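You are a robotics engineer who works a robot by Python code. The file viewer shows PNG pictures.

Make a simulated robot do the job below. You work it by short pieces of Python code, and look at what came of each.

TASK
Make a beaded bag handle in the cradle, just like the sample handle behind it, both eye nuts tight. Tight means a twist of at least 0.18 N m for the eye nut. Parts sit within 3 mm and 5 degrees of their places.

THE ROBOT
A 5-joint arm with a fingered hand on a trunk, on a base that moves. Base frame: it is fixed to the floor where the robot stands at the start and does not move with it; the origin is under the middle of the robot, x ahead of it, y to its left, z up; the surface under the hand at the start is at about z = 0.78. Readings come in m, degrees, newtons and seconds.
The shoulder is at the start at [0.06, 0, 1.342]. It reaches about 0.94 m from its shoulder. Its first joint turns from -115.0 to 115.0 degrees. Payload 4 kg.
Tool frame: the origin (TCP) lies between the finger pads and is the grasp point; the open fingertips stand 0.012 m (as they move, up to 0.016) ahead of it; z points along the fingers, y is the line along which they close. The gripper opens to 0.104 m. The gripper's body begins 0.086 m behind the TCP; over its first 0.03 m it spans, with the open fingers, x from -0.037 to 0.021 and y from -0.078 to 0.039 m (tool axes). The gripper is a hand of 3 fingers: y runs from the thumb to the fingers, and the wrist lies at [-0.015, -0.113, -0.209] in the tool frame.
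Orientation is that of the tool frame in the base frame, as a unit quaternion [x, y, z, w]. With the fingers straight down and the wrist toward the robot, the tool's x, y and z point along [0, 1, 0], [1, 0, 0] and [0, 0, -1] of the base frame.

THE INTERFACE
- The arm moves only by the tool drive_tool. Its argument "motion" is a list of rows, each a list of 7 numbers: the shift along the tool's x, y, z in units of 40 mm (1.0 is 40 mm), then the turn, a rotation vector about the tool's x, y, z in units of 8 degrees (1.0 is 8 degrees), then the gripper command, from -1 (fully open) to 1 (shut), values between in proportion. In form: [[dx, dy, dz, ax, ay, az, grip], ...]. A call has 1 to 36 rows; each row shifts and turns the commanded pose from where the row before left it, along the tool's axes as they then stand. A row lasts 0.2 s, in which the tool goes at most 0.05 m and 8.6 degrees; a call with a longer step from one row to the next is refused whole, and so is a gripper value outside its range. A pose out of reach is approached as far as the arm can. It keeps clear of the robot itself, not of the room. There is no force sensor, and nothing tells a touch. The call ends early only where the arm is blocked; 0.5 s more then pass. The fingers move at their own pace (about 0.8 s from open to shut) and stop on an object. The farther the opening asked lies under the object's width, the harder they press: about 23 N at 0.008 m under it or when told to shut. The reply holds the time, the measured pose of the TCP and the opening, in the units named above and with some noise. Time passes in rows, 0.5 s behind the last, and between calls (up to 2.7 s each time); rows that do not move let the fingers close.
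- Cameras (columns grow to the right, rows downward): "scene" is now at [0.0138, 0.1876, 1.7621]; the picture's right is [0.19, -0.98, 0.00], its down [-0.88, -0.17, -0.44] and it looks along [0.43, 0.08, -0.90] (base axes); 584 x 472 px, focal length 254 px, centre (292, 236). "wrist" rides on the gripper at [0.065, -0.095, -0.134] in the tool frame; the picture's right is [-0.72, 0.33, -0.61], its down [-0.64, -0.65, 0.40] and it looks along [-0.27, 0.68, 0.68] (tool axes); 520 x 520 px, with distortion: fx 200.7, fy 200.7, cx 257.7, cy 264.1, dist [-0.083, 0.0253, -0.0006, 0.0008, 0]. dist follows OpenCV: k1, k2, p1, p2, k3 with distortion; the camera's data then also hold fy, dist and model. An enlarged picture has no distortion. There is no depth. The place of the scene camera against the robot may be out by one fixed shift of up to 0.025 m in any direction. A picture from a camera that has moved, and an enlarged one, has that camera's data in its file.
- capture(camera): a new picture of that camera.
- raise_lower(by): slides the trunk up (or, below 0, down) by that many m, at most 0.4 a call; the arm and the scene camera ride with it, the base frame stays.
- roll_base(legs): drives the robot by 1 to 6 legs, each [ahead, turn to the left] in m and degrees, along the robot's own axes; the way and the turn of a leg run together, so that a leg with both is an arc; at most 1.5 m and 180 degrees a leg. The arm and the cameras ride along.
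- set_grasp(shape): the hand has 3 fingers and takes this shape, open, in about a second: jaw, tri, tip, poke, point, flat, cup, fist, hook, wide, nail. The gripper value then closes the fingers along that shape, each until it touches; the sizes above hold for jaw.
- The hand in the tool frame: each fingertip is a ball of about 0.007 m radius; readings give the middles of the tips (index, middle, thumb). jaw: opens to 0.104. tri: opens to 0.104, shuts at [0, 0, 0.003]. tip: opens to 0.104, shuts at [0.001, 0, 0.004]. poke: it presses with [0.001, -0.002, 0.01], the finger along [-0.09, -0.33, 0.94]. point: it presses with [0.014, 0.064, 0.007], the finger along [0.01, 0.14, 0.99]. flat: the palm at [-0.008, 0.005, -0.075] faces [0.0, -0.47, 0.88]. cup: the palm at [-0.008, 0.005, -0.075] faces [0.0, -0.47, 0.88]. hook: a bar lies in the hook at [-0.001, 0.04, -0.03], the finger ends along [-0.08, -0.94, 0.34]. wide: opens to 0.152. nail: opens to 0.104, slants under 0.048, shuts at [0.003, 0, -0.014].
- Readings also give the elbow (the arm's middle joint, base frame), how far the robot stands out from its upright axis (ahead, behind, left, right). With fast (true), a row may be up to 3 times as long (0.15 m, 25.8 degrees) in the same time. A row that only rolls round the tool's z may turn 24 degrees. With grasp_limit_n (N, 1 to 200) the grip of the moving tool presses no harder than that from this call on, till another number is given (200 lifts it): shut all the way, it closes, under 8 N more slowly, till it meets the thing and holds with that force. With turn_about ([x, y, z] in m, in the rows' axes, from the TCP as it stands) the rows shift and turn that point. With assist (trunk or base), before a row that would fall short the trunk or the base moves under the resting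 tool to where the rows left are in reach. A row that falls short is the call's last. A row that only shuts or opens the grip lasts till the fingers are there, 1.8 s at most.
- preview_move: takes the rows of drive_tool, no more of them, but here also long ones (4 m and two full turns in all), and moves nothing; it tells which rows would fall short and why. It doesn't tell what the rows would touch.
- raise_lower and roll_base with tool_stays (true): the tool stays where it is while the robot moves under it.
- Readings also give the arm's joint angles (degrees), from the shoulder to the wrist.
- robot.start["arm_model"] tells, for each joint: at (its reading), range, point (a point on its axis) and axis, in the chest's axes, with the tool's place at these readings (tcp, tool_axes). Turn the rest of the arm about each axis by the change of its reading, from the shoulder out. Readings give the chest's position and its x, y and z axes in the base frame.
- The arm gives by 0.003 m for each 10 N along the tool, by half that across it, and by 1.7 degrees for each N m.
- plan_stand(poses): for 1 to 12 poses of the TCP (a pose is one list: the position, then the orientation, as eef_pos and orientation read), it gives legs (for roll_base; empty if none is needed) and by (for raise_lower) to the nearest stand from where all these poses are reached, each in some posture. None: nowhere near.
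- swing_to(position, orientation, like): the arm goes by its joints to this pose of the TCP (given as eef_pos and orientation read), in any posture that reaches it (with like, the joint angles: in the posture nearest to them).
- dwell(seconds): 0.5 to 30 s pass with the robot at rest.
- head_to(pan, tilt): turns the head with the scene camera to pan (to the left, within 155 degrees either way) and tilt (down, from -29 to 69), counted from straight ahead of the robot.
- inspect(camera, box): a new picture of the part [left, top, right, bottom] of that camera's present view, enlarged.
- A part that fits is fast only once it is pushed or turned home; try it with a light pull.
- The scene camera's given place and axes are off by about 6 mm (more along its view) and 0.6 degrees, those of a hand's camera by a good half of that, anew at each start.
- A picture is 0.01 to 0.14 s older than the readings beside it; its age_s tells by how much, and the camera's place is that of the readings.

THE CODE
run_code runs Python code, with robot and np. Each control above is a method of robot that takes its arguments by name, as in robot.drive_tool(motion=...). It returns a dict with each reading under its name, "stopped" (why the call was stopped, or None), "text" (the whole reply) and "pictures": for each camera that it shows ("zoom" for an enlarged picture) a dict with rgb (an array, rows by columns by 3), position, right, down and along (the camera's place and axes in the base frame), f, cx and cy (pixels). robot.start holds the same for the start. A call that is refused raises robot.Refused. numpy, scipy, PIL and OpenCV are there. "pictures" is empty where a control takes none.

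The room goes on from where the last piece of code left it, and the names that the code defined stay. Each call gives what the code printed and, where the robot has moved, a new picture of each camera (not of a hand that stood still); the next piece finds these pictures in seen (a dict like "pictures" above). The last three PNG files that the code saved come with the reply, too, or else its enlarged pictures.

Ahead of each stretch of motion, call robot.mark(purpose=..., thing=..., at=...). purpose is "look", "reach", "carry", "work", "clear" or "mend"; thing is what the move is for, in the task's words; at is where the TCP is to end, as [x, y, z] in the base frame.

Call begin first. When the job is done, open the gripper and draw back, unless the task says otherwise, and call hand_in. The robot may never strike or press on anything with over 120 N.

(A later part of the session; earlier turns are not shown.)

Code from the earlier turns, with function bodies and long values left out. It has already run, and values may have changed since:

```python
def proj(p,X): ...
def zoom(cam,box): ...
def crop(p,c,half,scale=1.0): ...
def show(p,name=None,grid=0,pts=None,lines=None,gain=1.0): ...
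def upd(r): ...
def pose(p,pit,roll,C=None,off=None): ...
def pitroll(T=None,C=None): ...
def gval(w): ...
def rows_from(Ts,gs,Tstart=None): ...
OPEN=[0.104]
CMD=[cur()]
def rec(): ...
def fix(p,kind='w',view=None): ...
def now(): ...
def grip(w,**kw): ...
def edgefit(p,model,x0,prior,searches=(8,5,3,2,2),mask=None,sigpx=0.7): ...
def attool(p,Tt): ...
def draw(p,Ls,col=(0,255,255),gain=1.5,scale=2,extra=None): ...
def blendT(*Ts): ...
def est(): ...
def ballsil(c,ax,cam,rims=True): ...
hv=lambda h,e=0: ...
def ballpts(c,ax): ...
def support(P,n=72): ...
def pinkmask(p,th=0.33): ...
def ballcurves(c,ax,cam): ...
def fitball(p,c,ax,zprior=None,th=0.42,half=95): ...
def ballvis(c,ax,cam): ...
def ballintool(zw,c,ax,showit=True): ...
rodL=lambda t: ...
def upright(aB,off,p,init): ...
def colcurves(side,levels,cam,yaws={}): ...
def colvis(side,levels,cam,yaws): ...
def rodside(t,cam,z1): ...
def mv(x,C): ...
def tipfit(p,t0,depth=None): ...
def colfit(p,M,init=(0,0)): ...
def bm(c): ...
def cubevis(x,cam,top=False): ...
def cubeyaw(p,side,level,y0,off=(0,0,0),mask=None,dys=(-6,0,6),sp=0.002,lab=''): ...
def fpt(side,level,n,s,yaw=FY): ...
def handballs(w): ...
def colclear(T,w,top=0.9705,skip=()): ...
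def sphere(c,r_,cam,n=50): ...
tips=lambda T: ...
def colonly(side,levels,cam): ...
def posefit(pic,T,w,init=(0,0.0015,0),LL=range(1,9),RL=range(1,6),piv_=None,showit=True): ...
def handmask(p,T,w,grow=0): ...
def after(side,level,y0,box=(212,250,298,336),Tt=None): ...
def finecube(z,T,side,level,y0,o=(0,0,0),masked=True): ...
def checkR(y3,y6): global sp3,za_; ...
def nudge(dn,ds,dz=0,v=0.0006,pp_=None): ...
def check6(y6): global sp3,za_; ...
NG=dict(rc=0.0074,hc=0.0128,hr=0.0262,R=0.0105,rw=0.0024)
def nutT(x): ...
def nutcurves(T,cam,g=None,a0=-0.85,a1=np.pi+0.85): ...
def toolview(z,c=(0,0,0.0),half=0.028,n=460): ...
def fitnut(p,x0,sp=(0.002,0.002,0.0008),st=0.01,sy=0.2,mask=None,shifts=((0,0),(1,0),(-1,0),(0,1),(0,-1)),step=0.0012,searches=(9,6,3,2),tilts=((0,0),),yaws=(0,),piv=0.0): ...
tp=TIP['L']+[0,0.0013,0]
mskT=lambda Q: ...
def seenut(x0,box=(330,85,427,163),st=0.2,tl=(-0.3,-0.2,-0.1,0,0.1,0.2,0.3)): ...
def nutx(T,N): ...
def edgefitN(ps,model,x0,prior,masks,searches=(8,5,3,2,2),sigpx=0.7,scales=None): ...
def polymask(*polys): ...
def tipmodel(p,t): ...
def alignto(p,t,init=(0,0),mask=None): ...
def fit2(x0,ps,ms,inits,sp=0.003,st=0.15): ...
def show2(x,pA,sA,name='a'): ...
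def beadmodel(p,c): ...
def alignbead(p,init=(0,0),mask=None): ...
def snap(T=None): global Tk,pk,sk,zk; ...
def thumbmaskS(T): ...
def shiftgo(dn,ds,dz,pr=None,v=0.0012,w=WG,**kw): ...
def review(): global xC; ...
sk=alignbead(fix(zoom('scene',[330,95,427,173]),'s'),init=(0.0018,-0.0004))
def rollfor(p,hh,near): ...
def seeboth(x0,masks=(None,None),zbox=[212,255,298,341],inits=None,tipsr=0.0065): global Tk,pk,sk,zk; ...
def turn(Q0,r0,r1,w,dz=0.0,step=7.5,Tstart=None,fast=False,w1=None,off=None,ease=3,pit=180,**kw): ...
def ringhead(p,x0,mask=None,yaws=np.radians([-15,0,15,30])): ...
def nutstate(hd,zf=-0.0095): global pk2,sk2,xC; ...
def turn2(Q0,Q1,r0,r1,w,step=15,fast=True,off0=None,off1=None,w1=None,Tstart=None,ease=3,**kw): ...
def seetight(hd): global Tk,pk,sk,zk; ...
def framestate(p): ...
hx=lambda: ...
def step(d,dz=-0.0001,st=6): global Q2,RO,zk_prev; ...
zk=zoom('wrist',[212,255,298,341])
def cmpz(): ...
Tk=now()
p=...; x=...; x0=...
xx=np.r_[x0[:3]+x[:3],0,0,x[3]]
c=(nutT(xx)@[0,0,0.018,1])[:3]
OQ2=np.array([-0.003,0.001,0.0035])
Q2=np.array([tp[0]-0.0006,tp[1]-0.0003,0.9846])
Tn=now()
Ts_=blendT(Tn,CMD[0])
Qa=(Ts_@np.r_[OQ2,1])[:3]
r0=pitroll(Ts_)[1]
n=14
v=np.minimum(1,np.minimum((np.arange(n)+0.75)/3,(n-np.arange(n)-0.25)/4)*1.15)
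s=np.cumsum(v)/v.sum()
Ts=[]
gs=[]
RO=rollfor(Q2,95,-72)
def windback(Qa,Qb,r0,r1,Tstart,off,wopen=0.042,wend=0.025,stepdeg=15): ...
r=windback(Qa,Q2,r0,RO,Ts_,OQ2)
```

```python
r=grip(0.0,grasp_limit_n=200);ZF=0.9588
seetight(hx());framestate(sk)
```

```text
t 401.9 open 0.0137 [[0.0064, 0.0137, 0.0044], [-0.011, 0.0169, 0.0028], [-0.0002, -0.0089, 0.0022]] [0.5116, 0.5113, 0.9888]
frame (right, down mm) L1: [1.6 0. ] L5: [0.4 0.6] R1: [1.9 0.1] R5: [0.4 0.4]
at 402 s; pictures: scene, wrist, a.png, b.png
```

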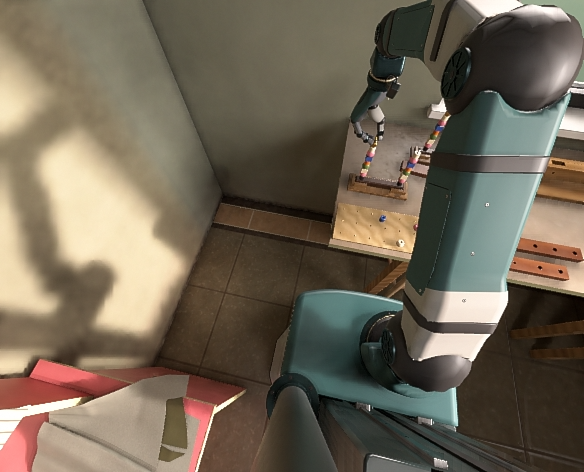

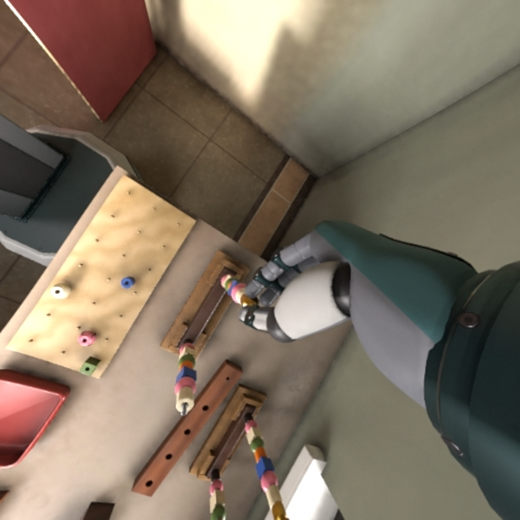

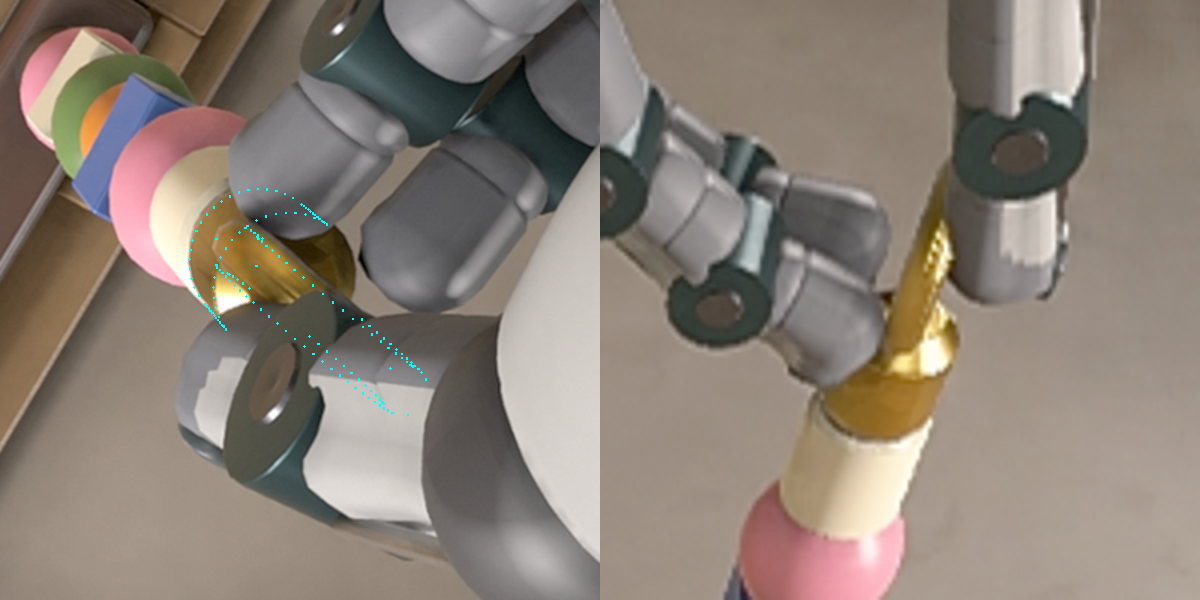

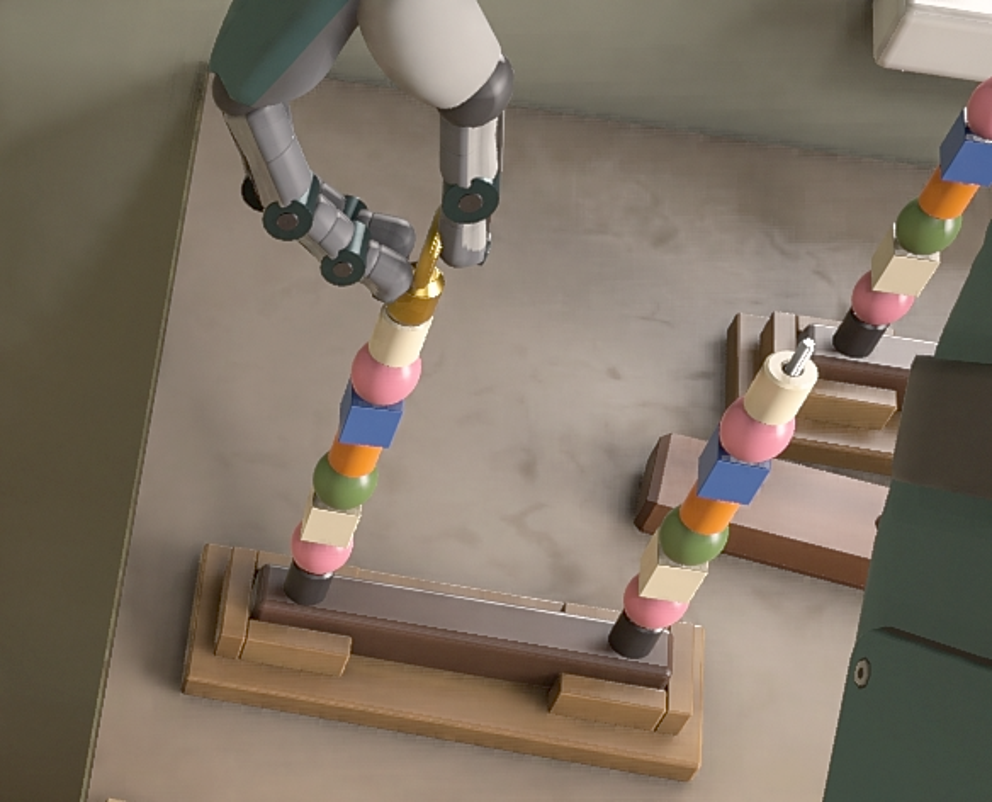

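```python
z1=zoom('wrist',[235,270,285,320]);z2=zoom('scene',[355,122,395,162]);print(z1['rgb'].shape,z2['rgb'].shape)
show(z1,'a',gain=1.4);show(z2,'b',gain=1.4)
r=robot.capture(camera='wrist');print({k:v for k,v in r.items() if k not in('pictures','text')})
```

```text
(520, 520, 3) (472, 584, 3)
{'stopped': None, 'taken': ''}
at 402 s; pictures: a.png, b.png
```

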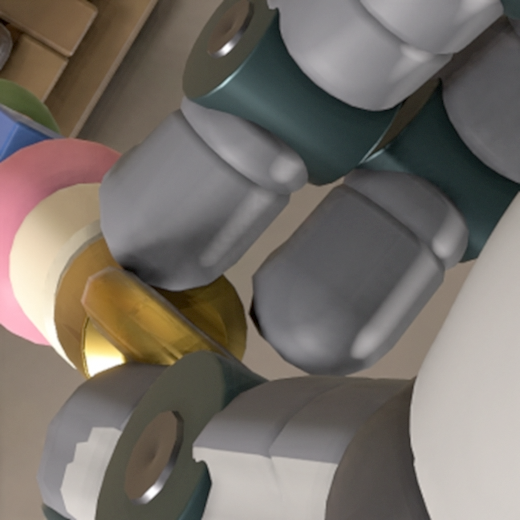

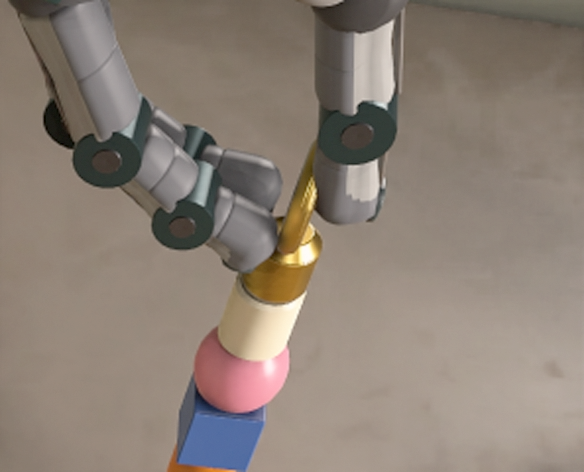

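```python
step(40)
```

```text
t 404.0 9 rows; open 0.0136 roll -29.8 tips [[7.3, 13.8, 3.9], [-11.0, 16.9, 2.8], [-0.2, -8.9, 2.2]] cam-cmd [ 0.5 -0.6  0.6]
hand x heading 142.6
frame (right, down mm) L1: [ 1.9 -0.4] L5: [ 1.2 -0.4] R1: [2.  0.1] R5: [ 0.9 -0.5]
at 404 s; pictures: scene, wrist, a.png, b.png
```

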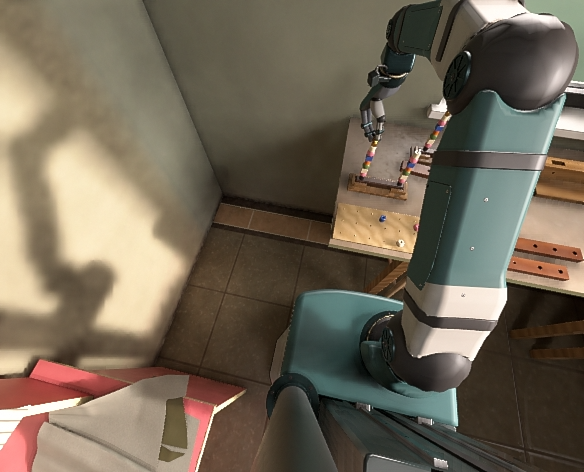

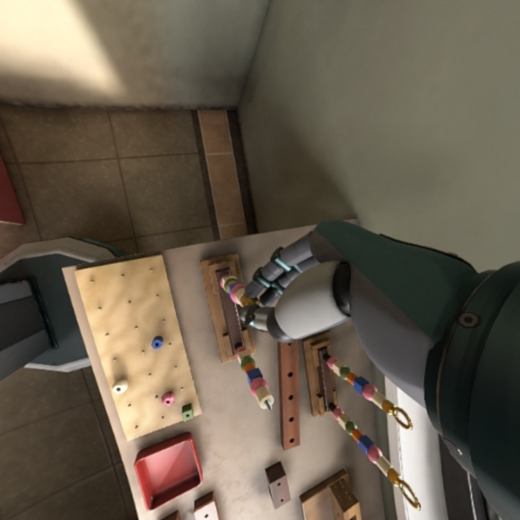

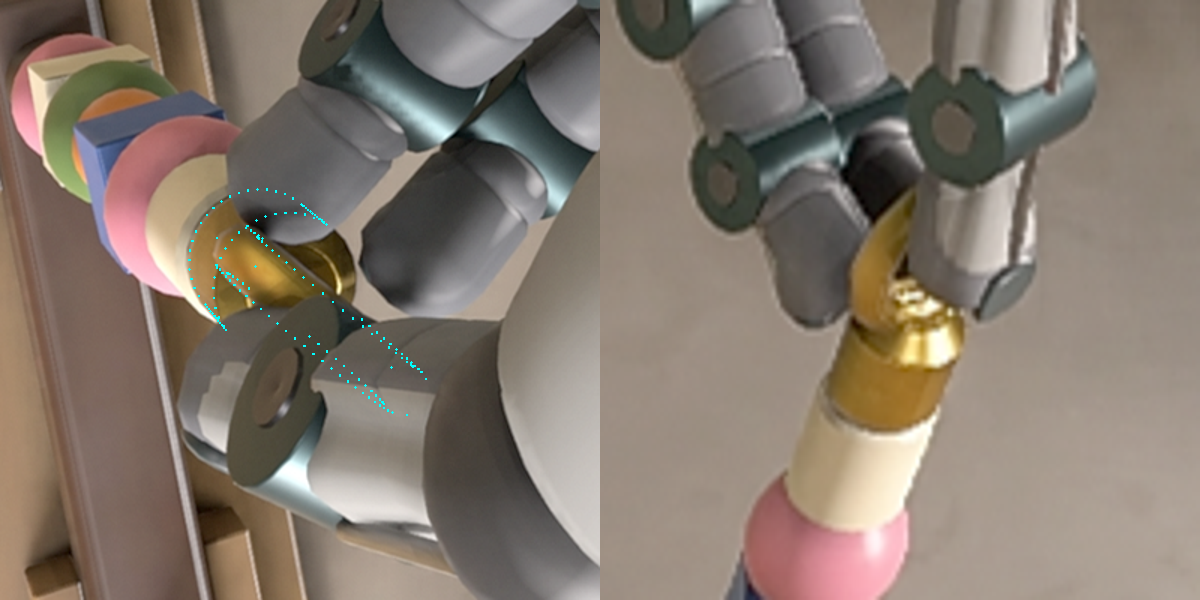

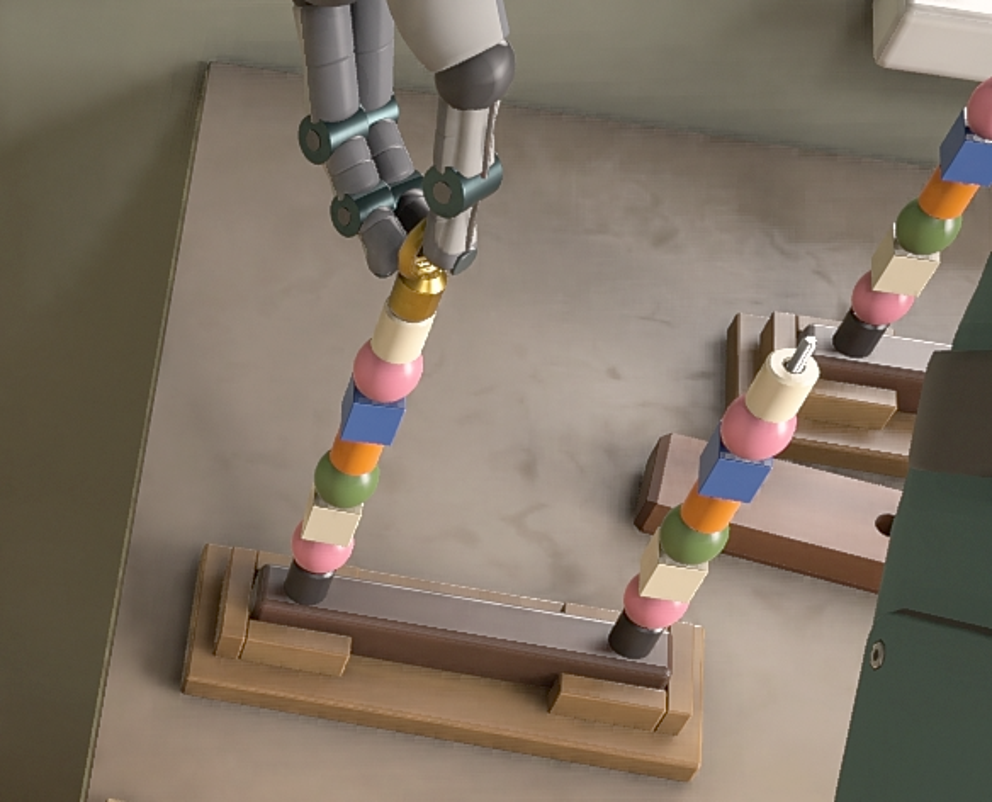

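```python
step(45)
```

```text
t 406.5 10 rows; open 0.0136 roll 15.2 tips [[7.3, 13.9, 3.5], [-11.0, 16.9, 2.8], [-0.2, -8.9, 2.2]] cam-cmd [ 2.2 -0.7  1.6]
hand x heading 94.5
frame (right, down mm) L1: [ 2.2 -1. ] L5: [ 2.  -1.5] R1: [ 2.2 -0.2] R5: [ 1.6 -1.1]
at 406 s; pictures: scene, wrist, a.png, b.png
```

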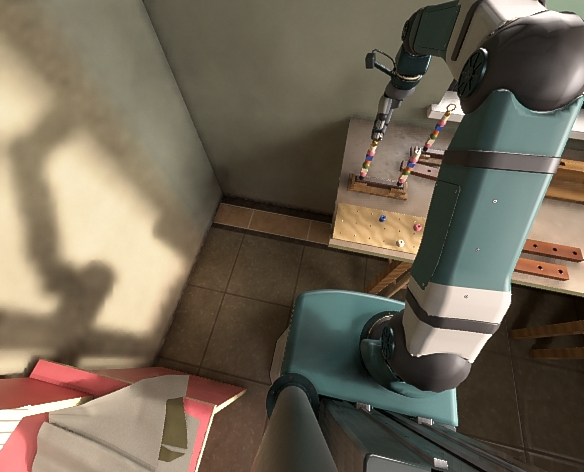

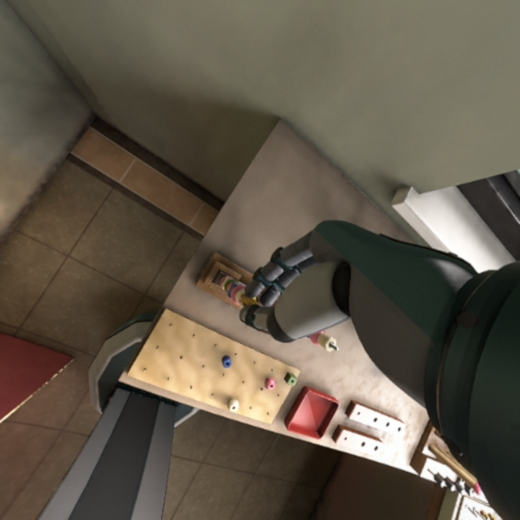

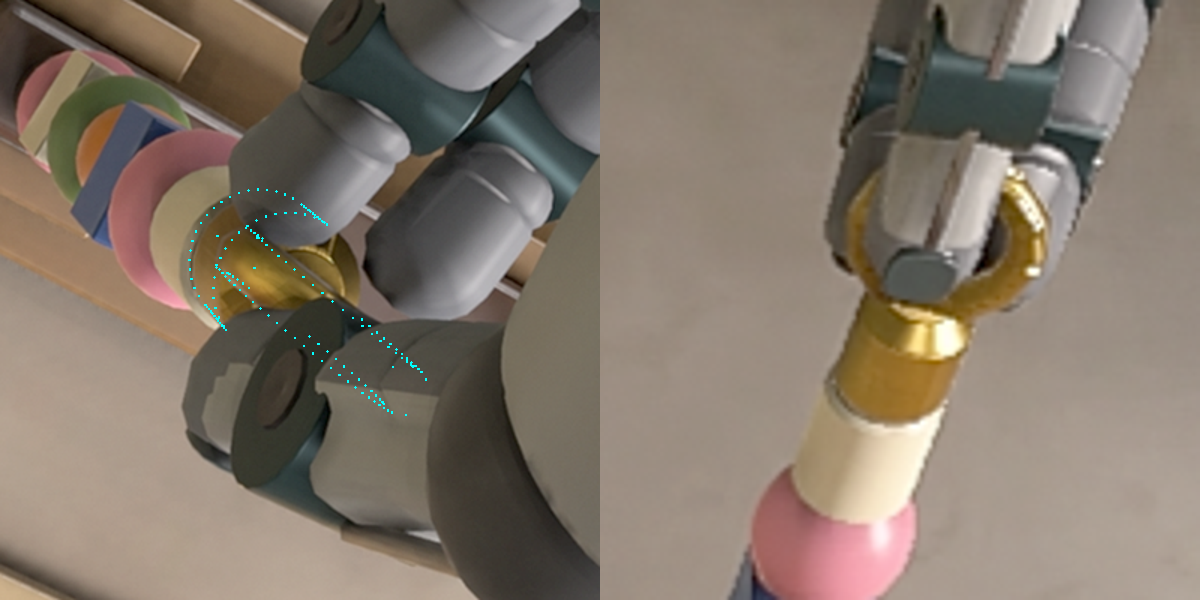

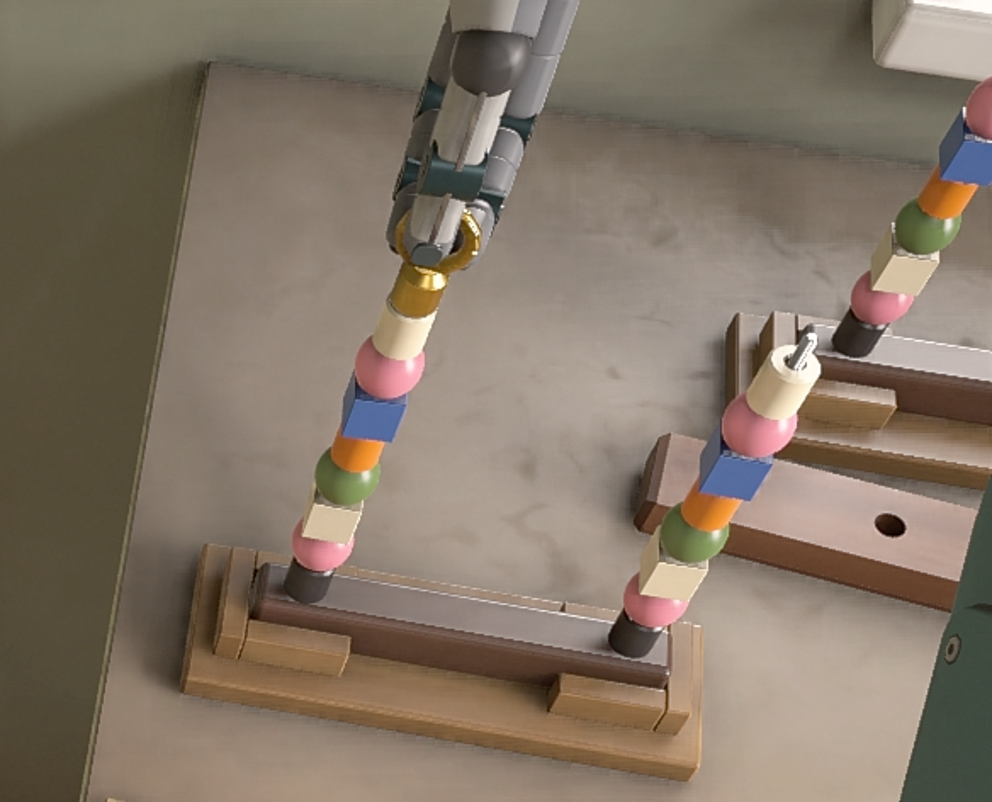

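```python
step(50)
```

```text
t 409.0 11 rows; open 0.0133 roll 65.2 tips [[7.3, 13.9, 3.5], [-11.9, 17.1, 2.9], [-0.2, -8.9, 2.2]] cam-cmd [ 1.  -0.3  1.5]
hand x heading 42.7
frame (right, down mm) L1: [ 2.1 -0.7] L5: [ 2.1 -0.9] R1: [2.1 0.2] R5: [ 1.6 -0.2]
at 409 s; pictures: scene, wrist, a.png, b.png
```

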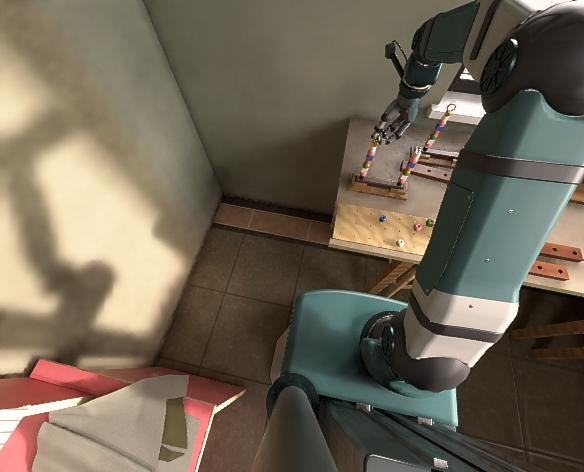

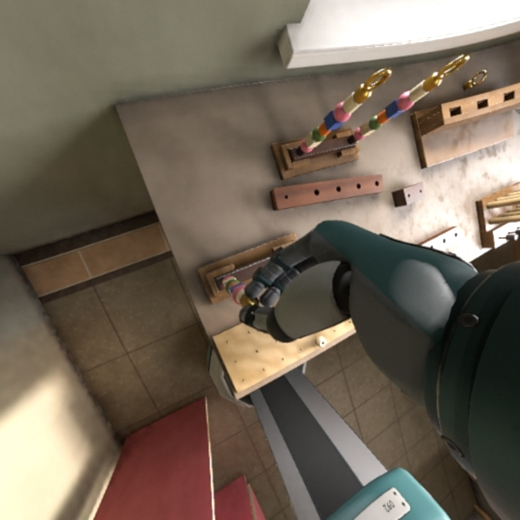

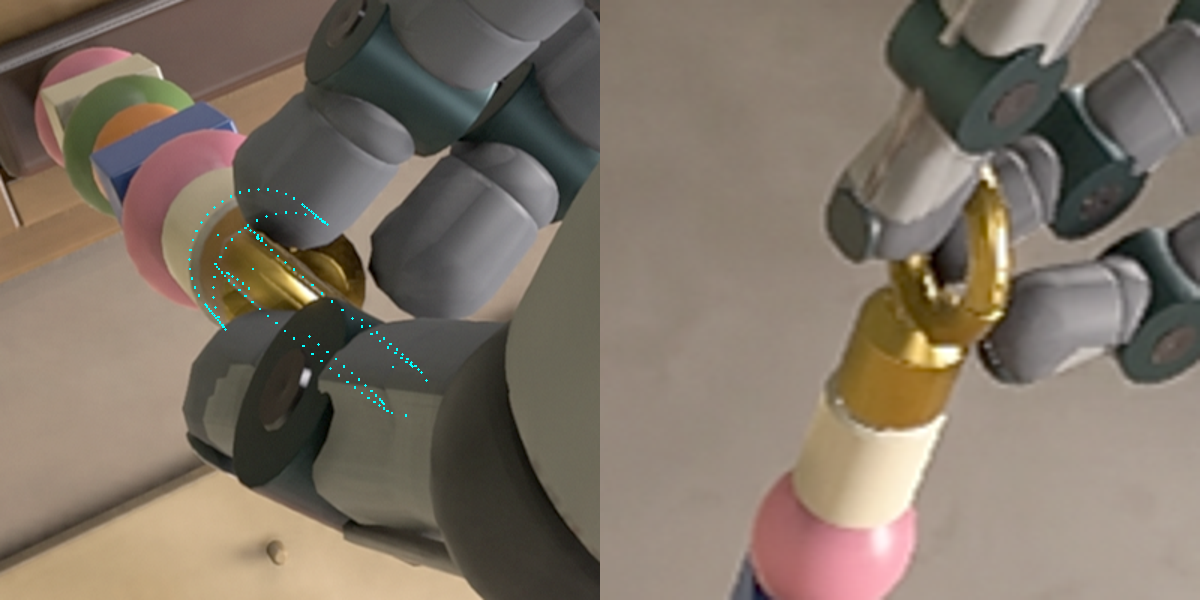

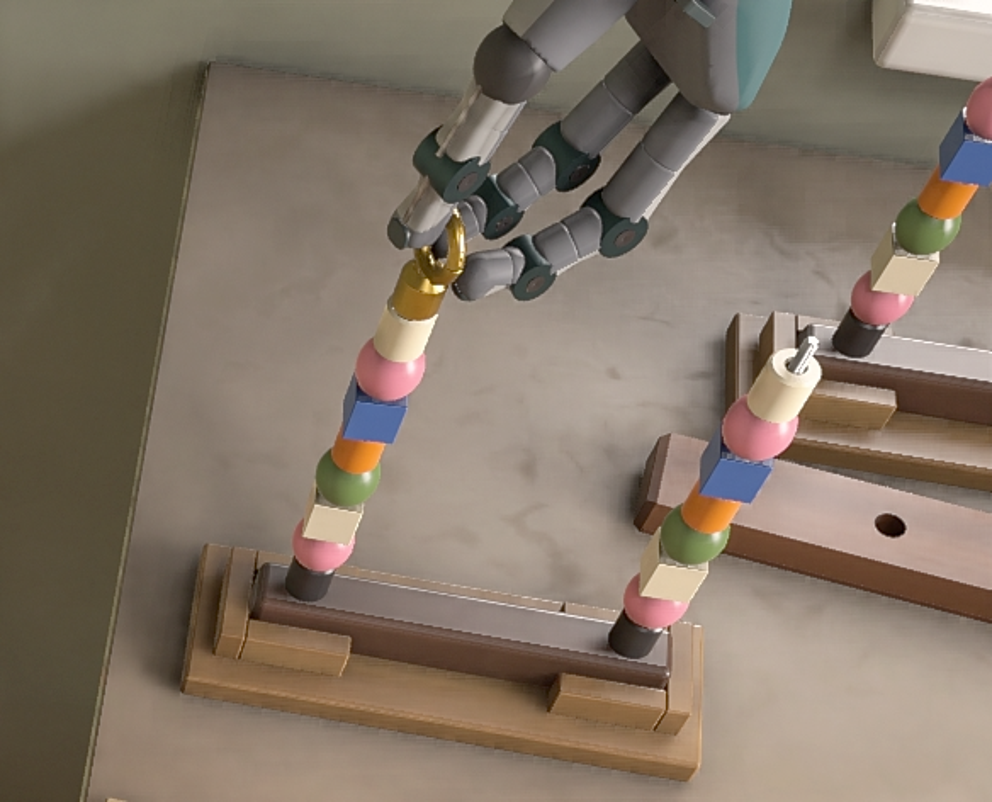

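```python
step(50)
```

```text
t 411.6 11 rows; open 0.0132 roll 115.1 tips [[7.3, 13.9, 3.5], [-11.9, 17.1, 2.9], [-0.2, -8.9, 2.2]] cam-cmd [ 0.9 -0.9  0.1]
hand x heading -6.3
frame (right, down mm) L1: [ 1.9 -1.6] L5: [ 2.1 -1.1] R1: [1.7 0.3] R5: [1.6 0.4]
at 412 s; pictures: scene, wrist, a.png, b.png
```

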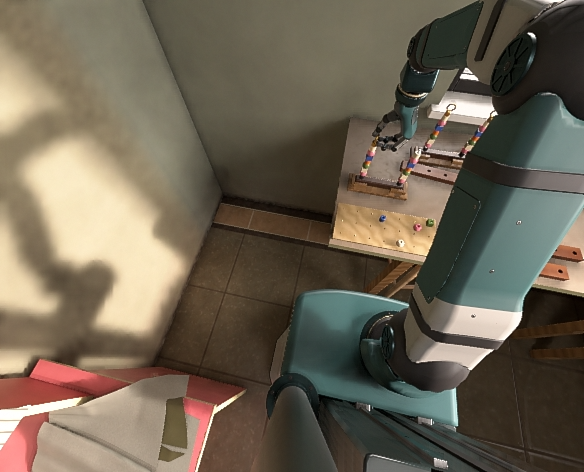

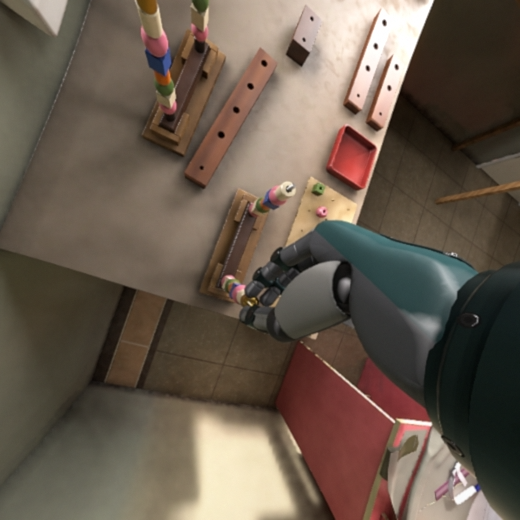

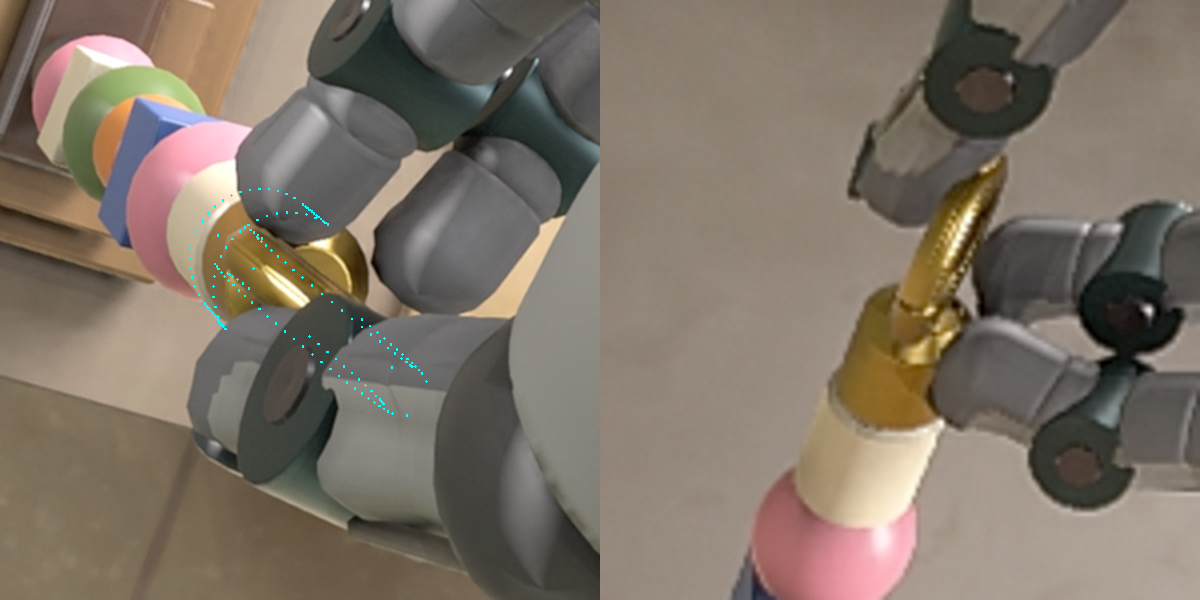

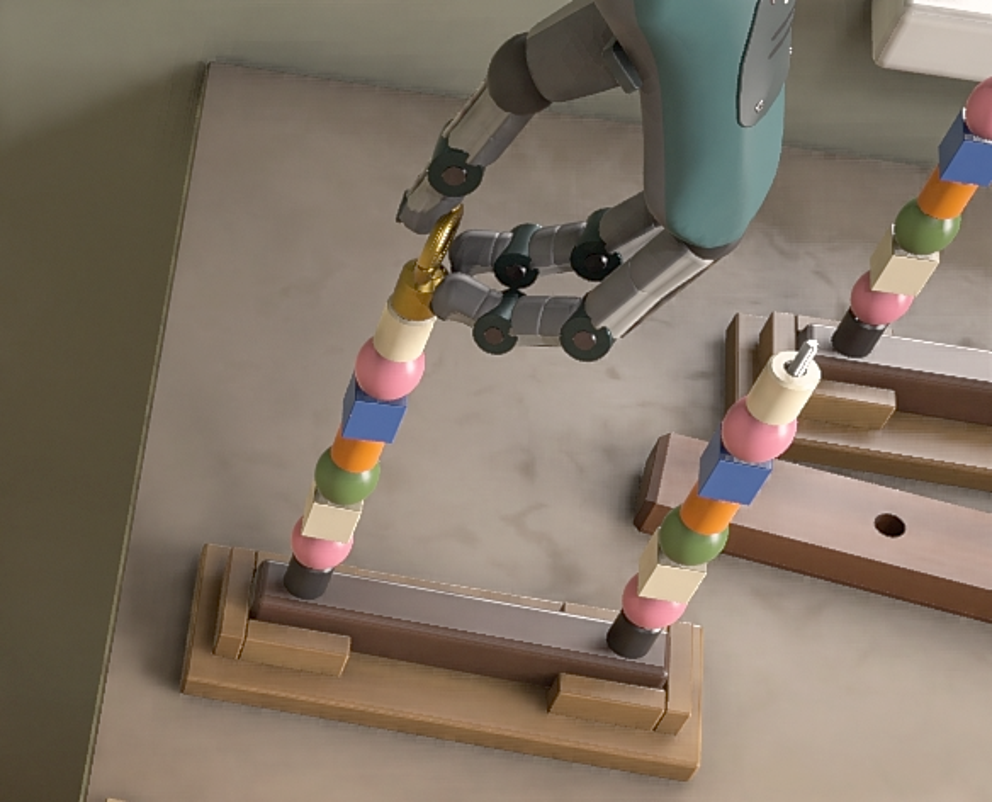

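```python
step(55);cmpz()
```

```text
t 414.3 12 rows; open 0.0133 roll 170.0 tips [[7.3, 13.9, 3.5], [-11.9, 17.1, 2.9], [-0.2, -8.9, 2.2]] cam-cmd [-1.4 -0.8  1.5]
hand x heading -57.7
frame (right, down mm) L1: [ 1.9 -1.5] L5: [ 1.9 -0.5] R1: [1.7 0.4] R5: [1.4 1. ]
at 414 s; pictures: scene, wrist, a.png, b.png, c.png
```

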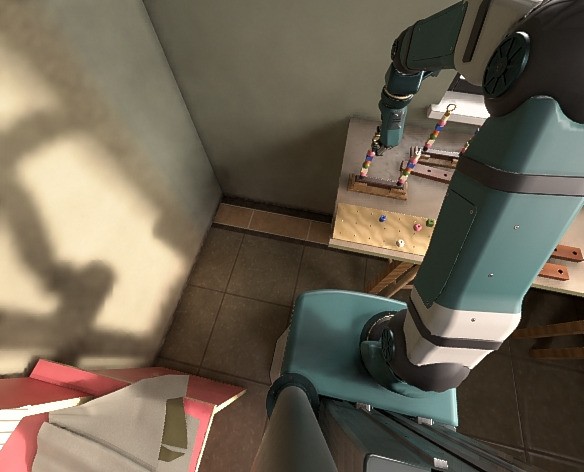

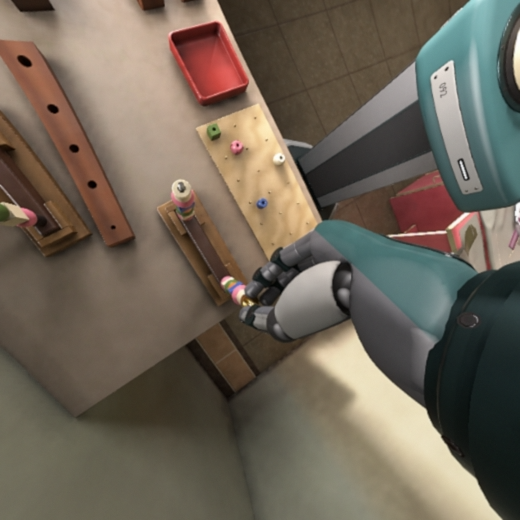

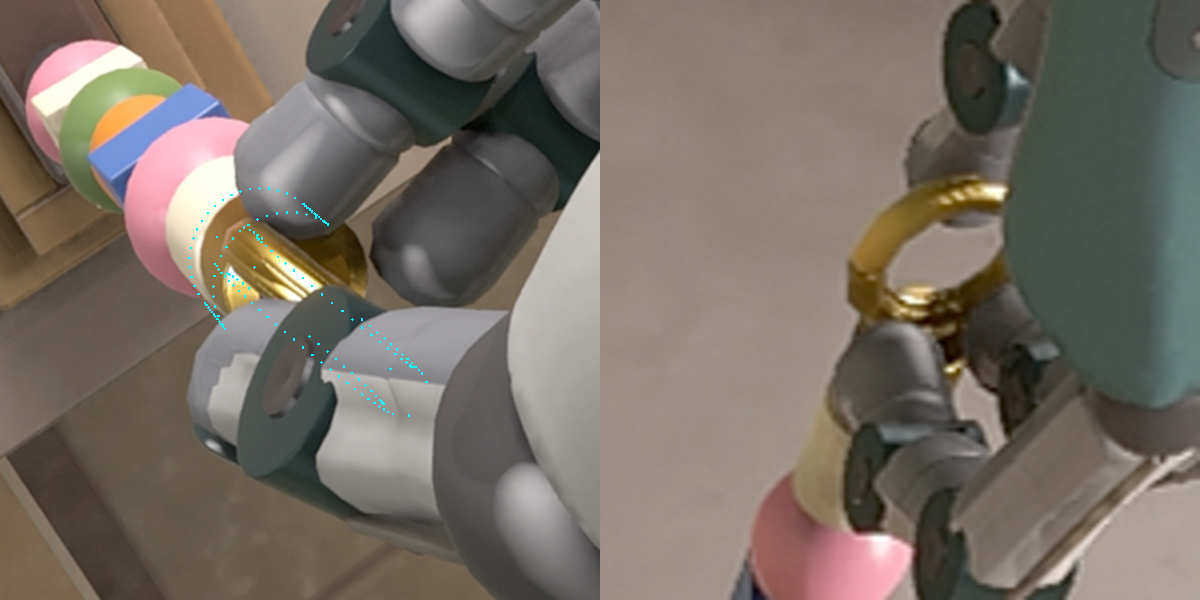

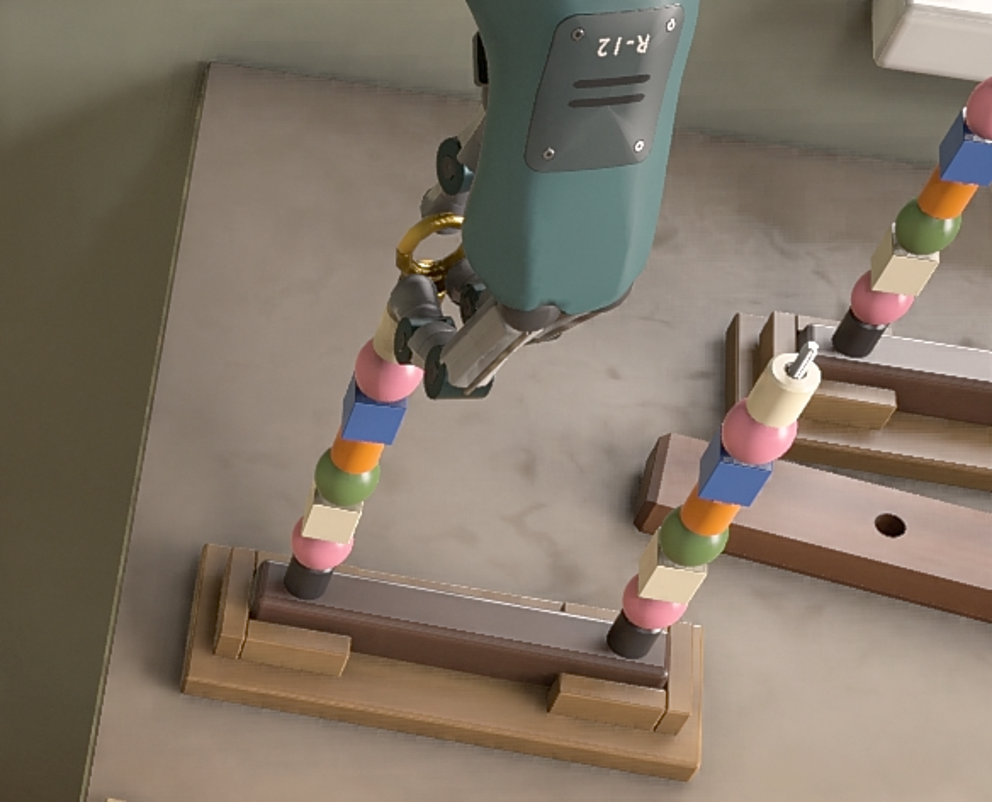

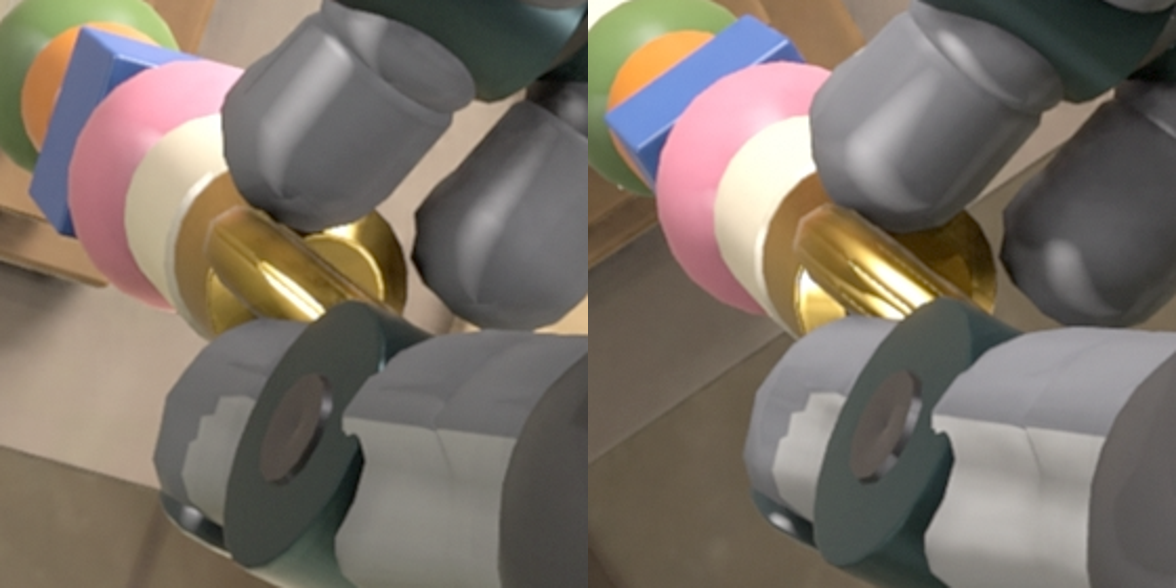

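```python
grip(0.042)
RO_=rollfor(Q2,122.5-90,-11);print(RO_,Q2)
Qn=Q2+[0,0,0.0003]
r=windback(Q2,Qn,RO,RO_,blendT(CMD[0],now()),OQ2);RO=RO_;Q2=Qn
seeboth(np.r_[Q2[:2],0.9583,0,0,np.radians(122.5)])
z2=zoom('scene',[362,132,388,158]);show(z2,'b',gain=1.3)
```

```text
t 415.4 open 0.0431 [[0.0059, 0.0276, 0.0044], [-0.0113, 0.0282, 0.0039], [0.0002, -0.0301, 0.0034]] [0.5166, 0.5062, 0.9881]
-11.433031561025857 [0.5161 0.5109 0.9841]
419.0 [0.5158, 0.5141, 0.9869] [-7.0, 37.0, 0.0, 77.6, 0.0, 65.3, -11.3] [[0.0059, 0.0203, 0.0044], [-0.0116, 0.0201, 0.0044], [-0.0002, -0.022, 0.0029]] cam-cmd [-0.3  0.7  0. ] [0.5155 0.5142 0.9878]
at 419 s; pictures: scene, wrist, a.png, b.png
```

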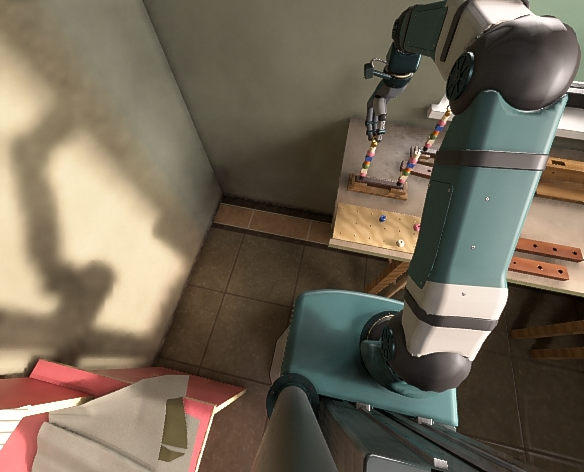

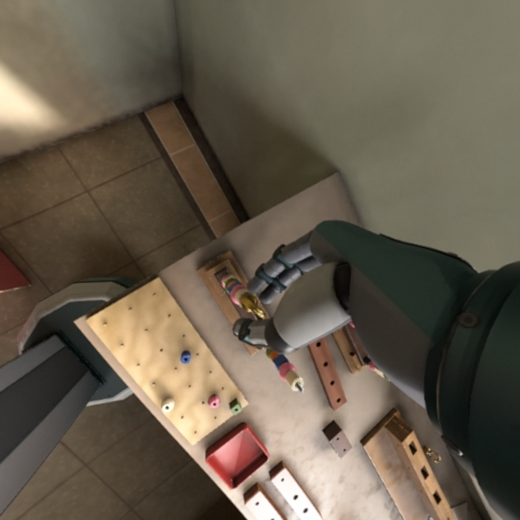

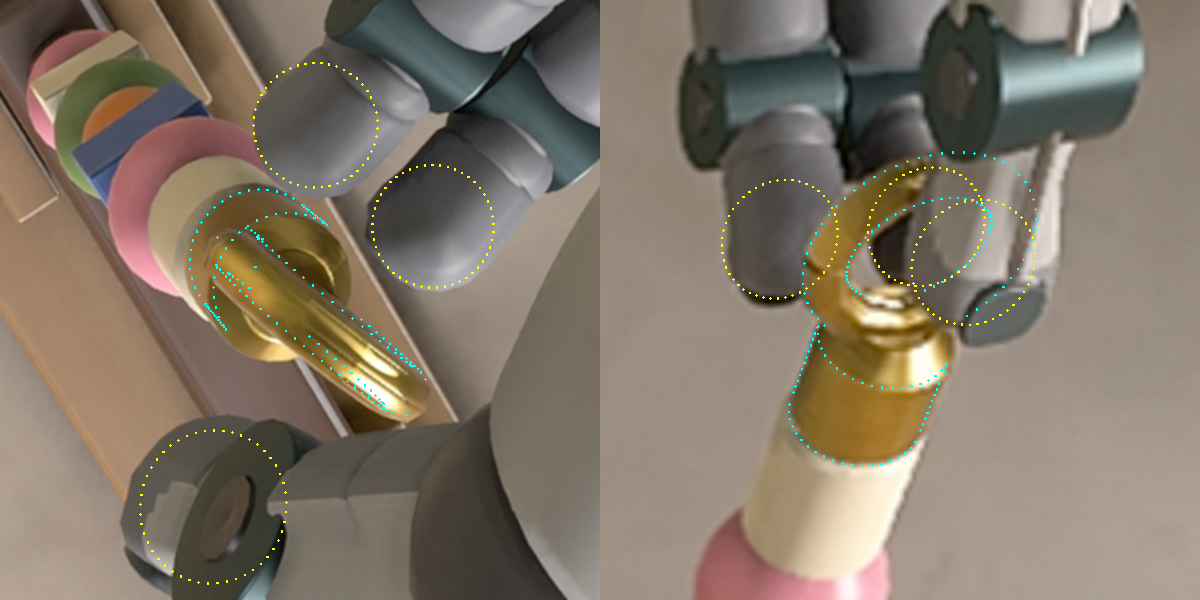

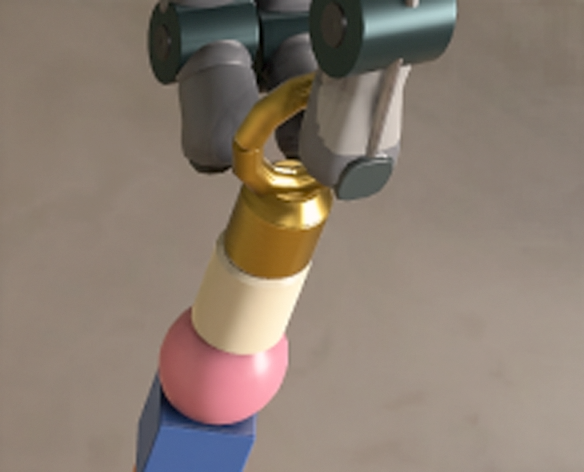

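```python
Qn=Q2+[0,0,0.0014];T1=pose(Qn,180,RO,off=OQ2)[0]
rows=rows_from([T1,T1],[gval(0.022),gval(0)],CMD[0])
r=upd(robot.drive_tool(motion=rows));OPEN[0]=0;CMD[0]=T1;Q2=Qn;rec();print(r['t'],r['opening'],r['eef_pos'],r['fingertips'])
ZF=0.9583;seetight(hx());framestate(sk)
```

```text
420.8 0.0021 [0.5161, 0.5142, 0.9893] [[0.0066, 0.0031, 0.0041], [-0.0095, 0.0088, 0.0041], [0.0011, -0.0127, 0.0026]]
frame (right, down mm) L1: [ 1.3 -0. ] L5: [0.2 1.2] R1: [1.6 0.4] R5: [0.2 1. ]
at 421 s; pictures: scene, wrist, a.png, b.png
```

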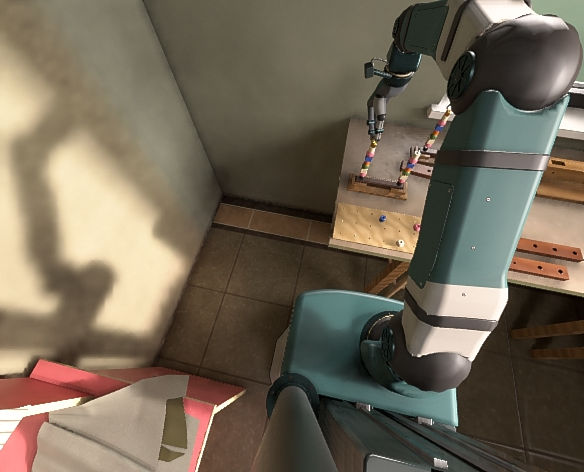

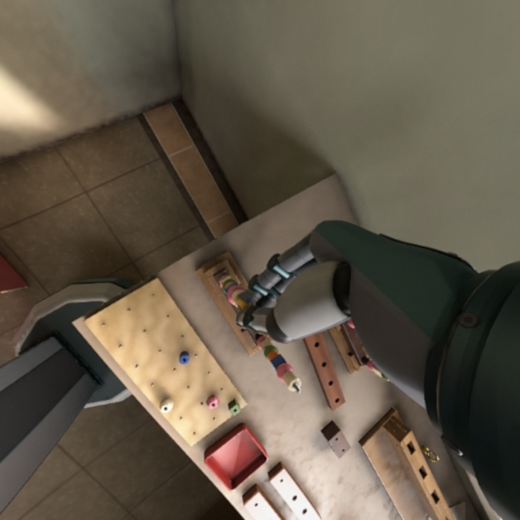

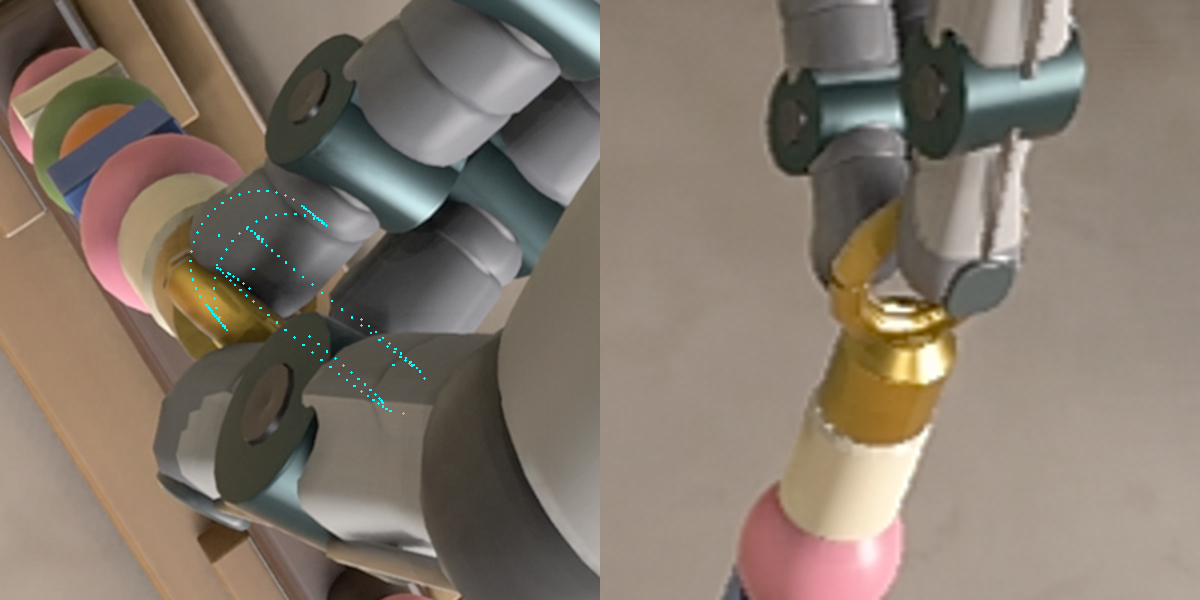

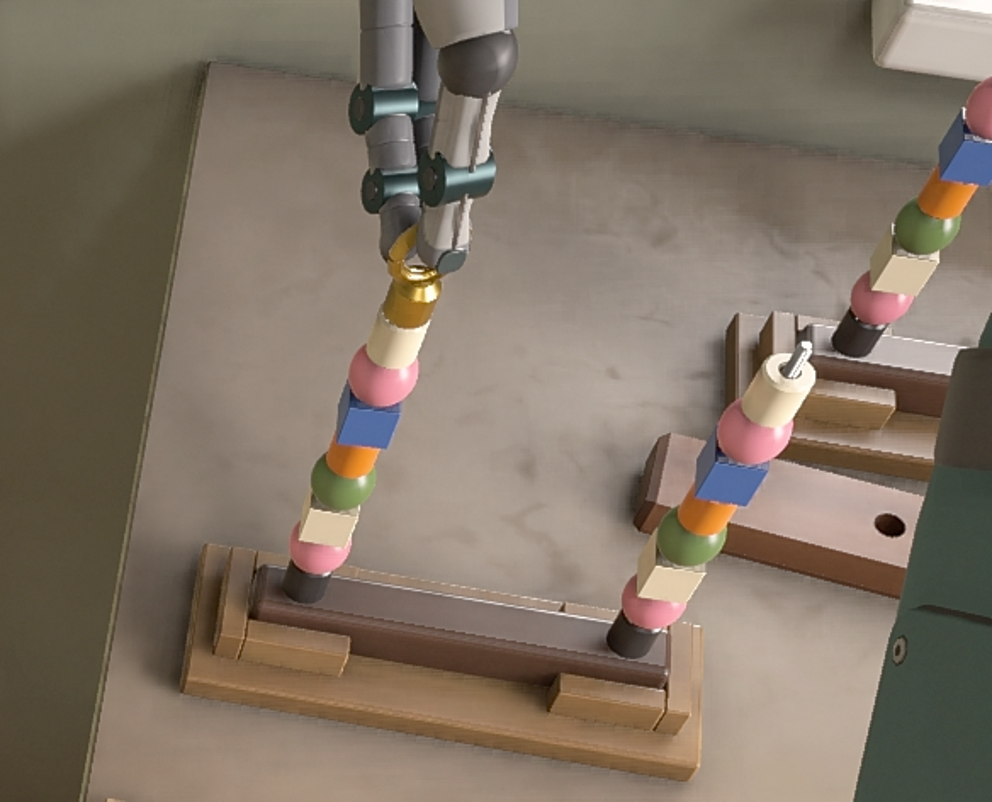

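```python
robot.mark(purpose='mend',thing='eye nut',at=[float(v) for v in CMD[0][:3,3]-[0,0,0.0014]])
Qn=Q2+[0,0,-0.0014];T0=CMD[0].copy();T1=pose(Qn,180,RO,off=OQ2)[0]
rows=rows_from([T0,T1,T1],[gval(0.023),gval(0.023),gval(0.023)],CMD[0])
r=upd(robot.drive_tool(motion=rows));OPEN[0]=0.023;CMD[0]=T1;Q2=Qn;rec();print(r['t'],r['opening'],r['eef_pos'],r['fingertips'])
seeboth(np.r_[Q2[:2],0.9583,0,0,np.radians(122.5)]);framestate(fix(zoom('scene',[335,110,432,203]),'s'))
```

```text
Traceback (most recent call last):
  File "code201", line 4, in <module>
    r=upd(robot.drive_tool(motion=rows));OPEN[0]=0.023;CMD[0]=T1;Q2=Qn;rec();print(r['t'],r['opening'],r['eef_pos'],r['fingertips'])
          ~~~~~~~~~~~~~~~~^^^^^^^^^^^^^
Refused: row 2 steps farther than a row can; nothing moved
at 421 s; pictures: scene, wrist
```

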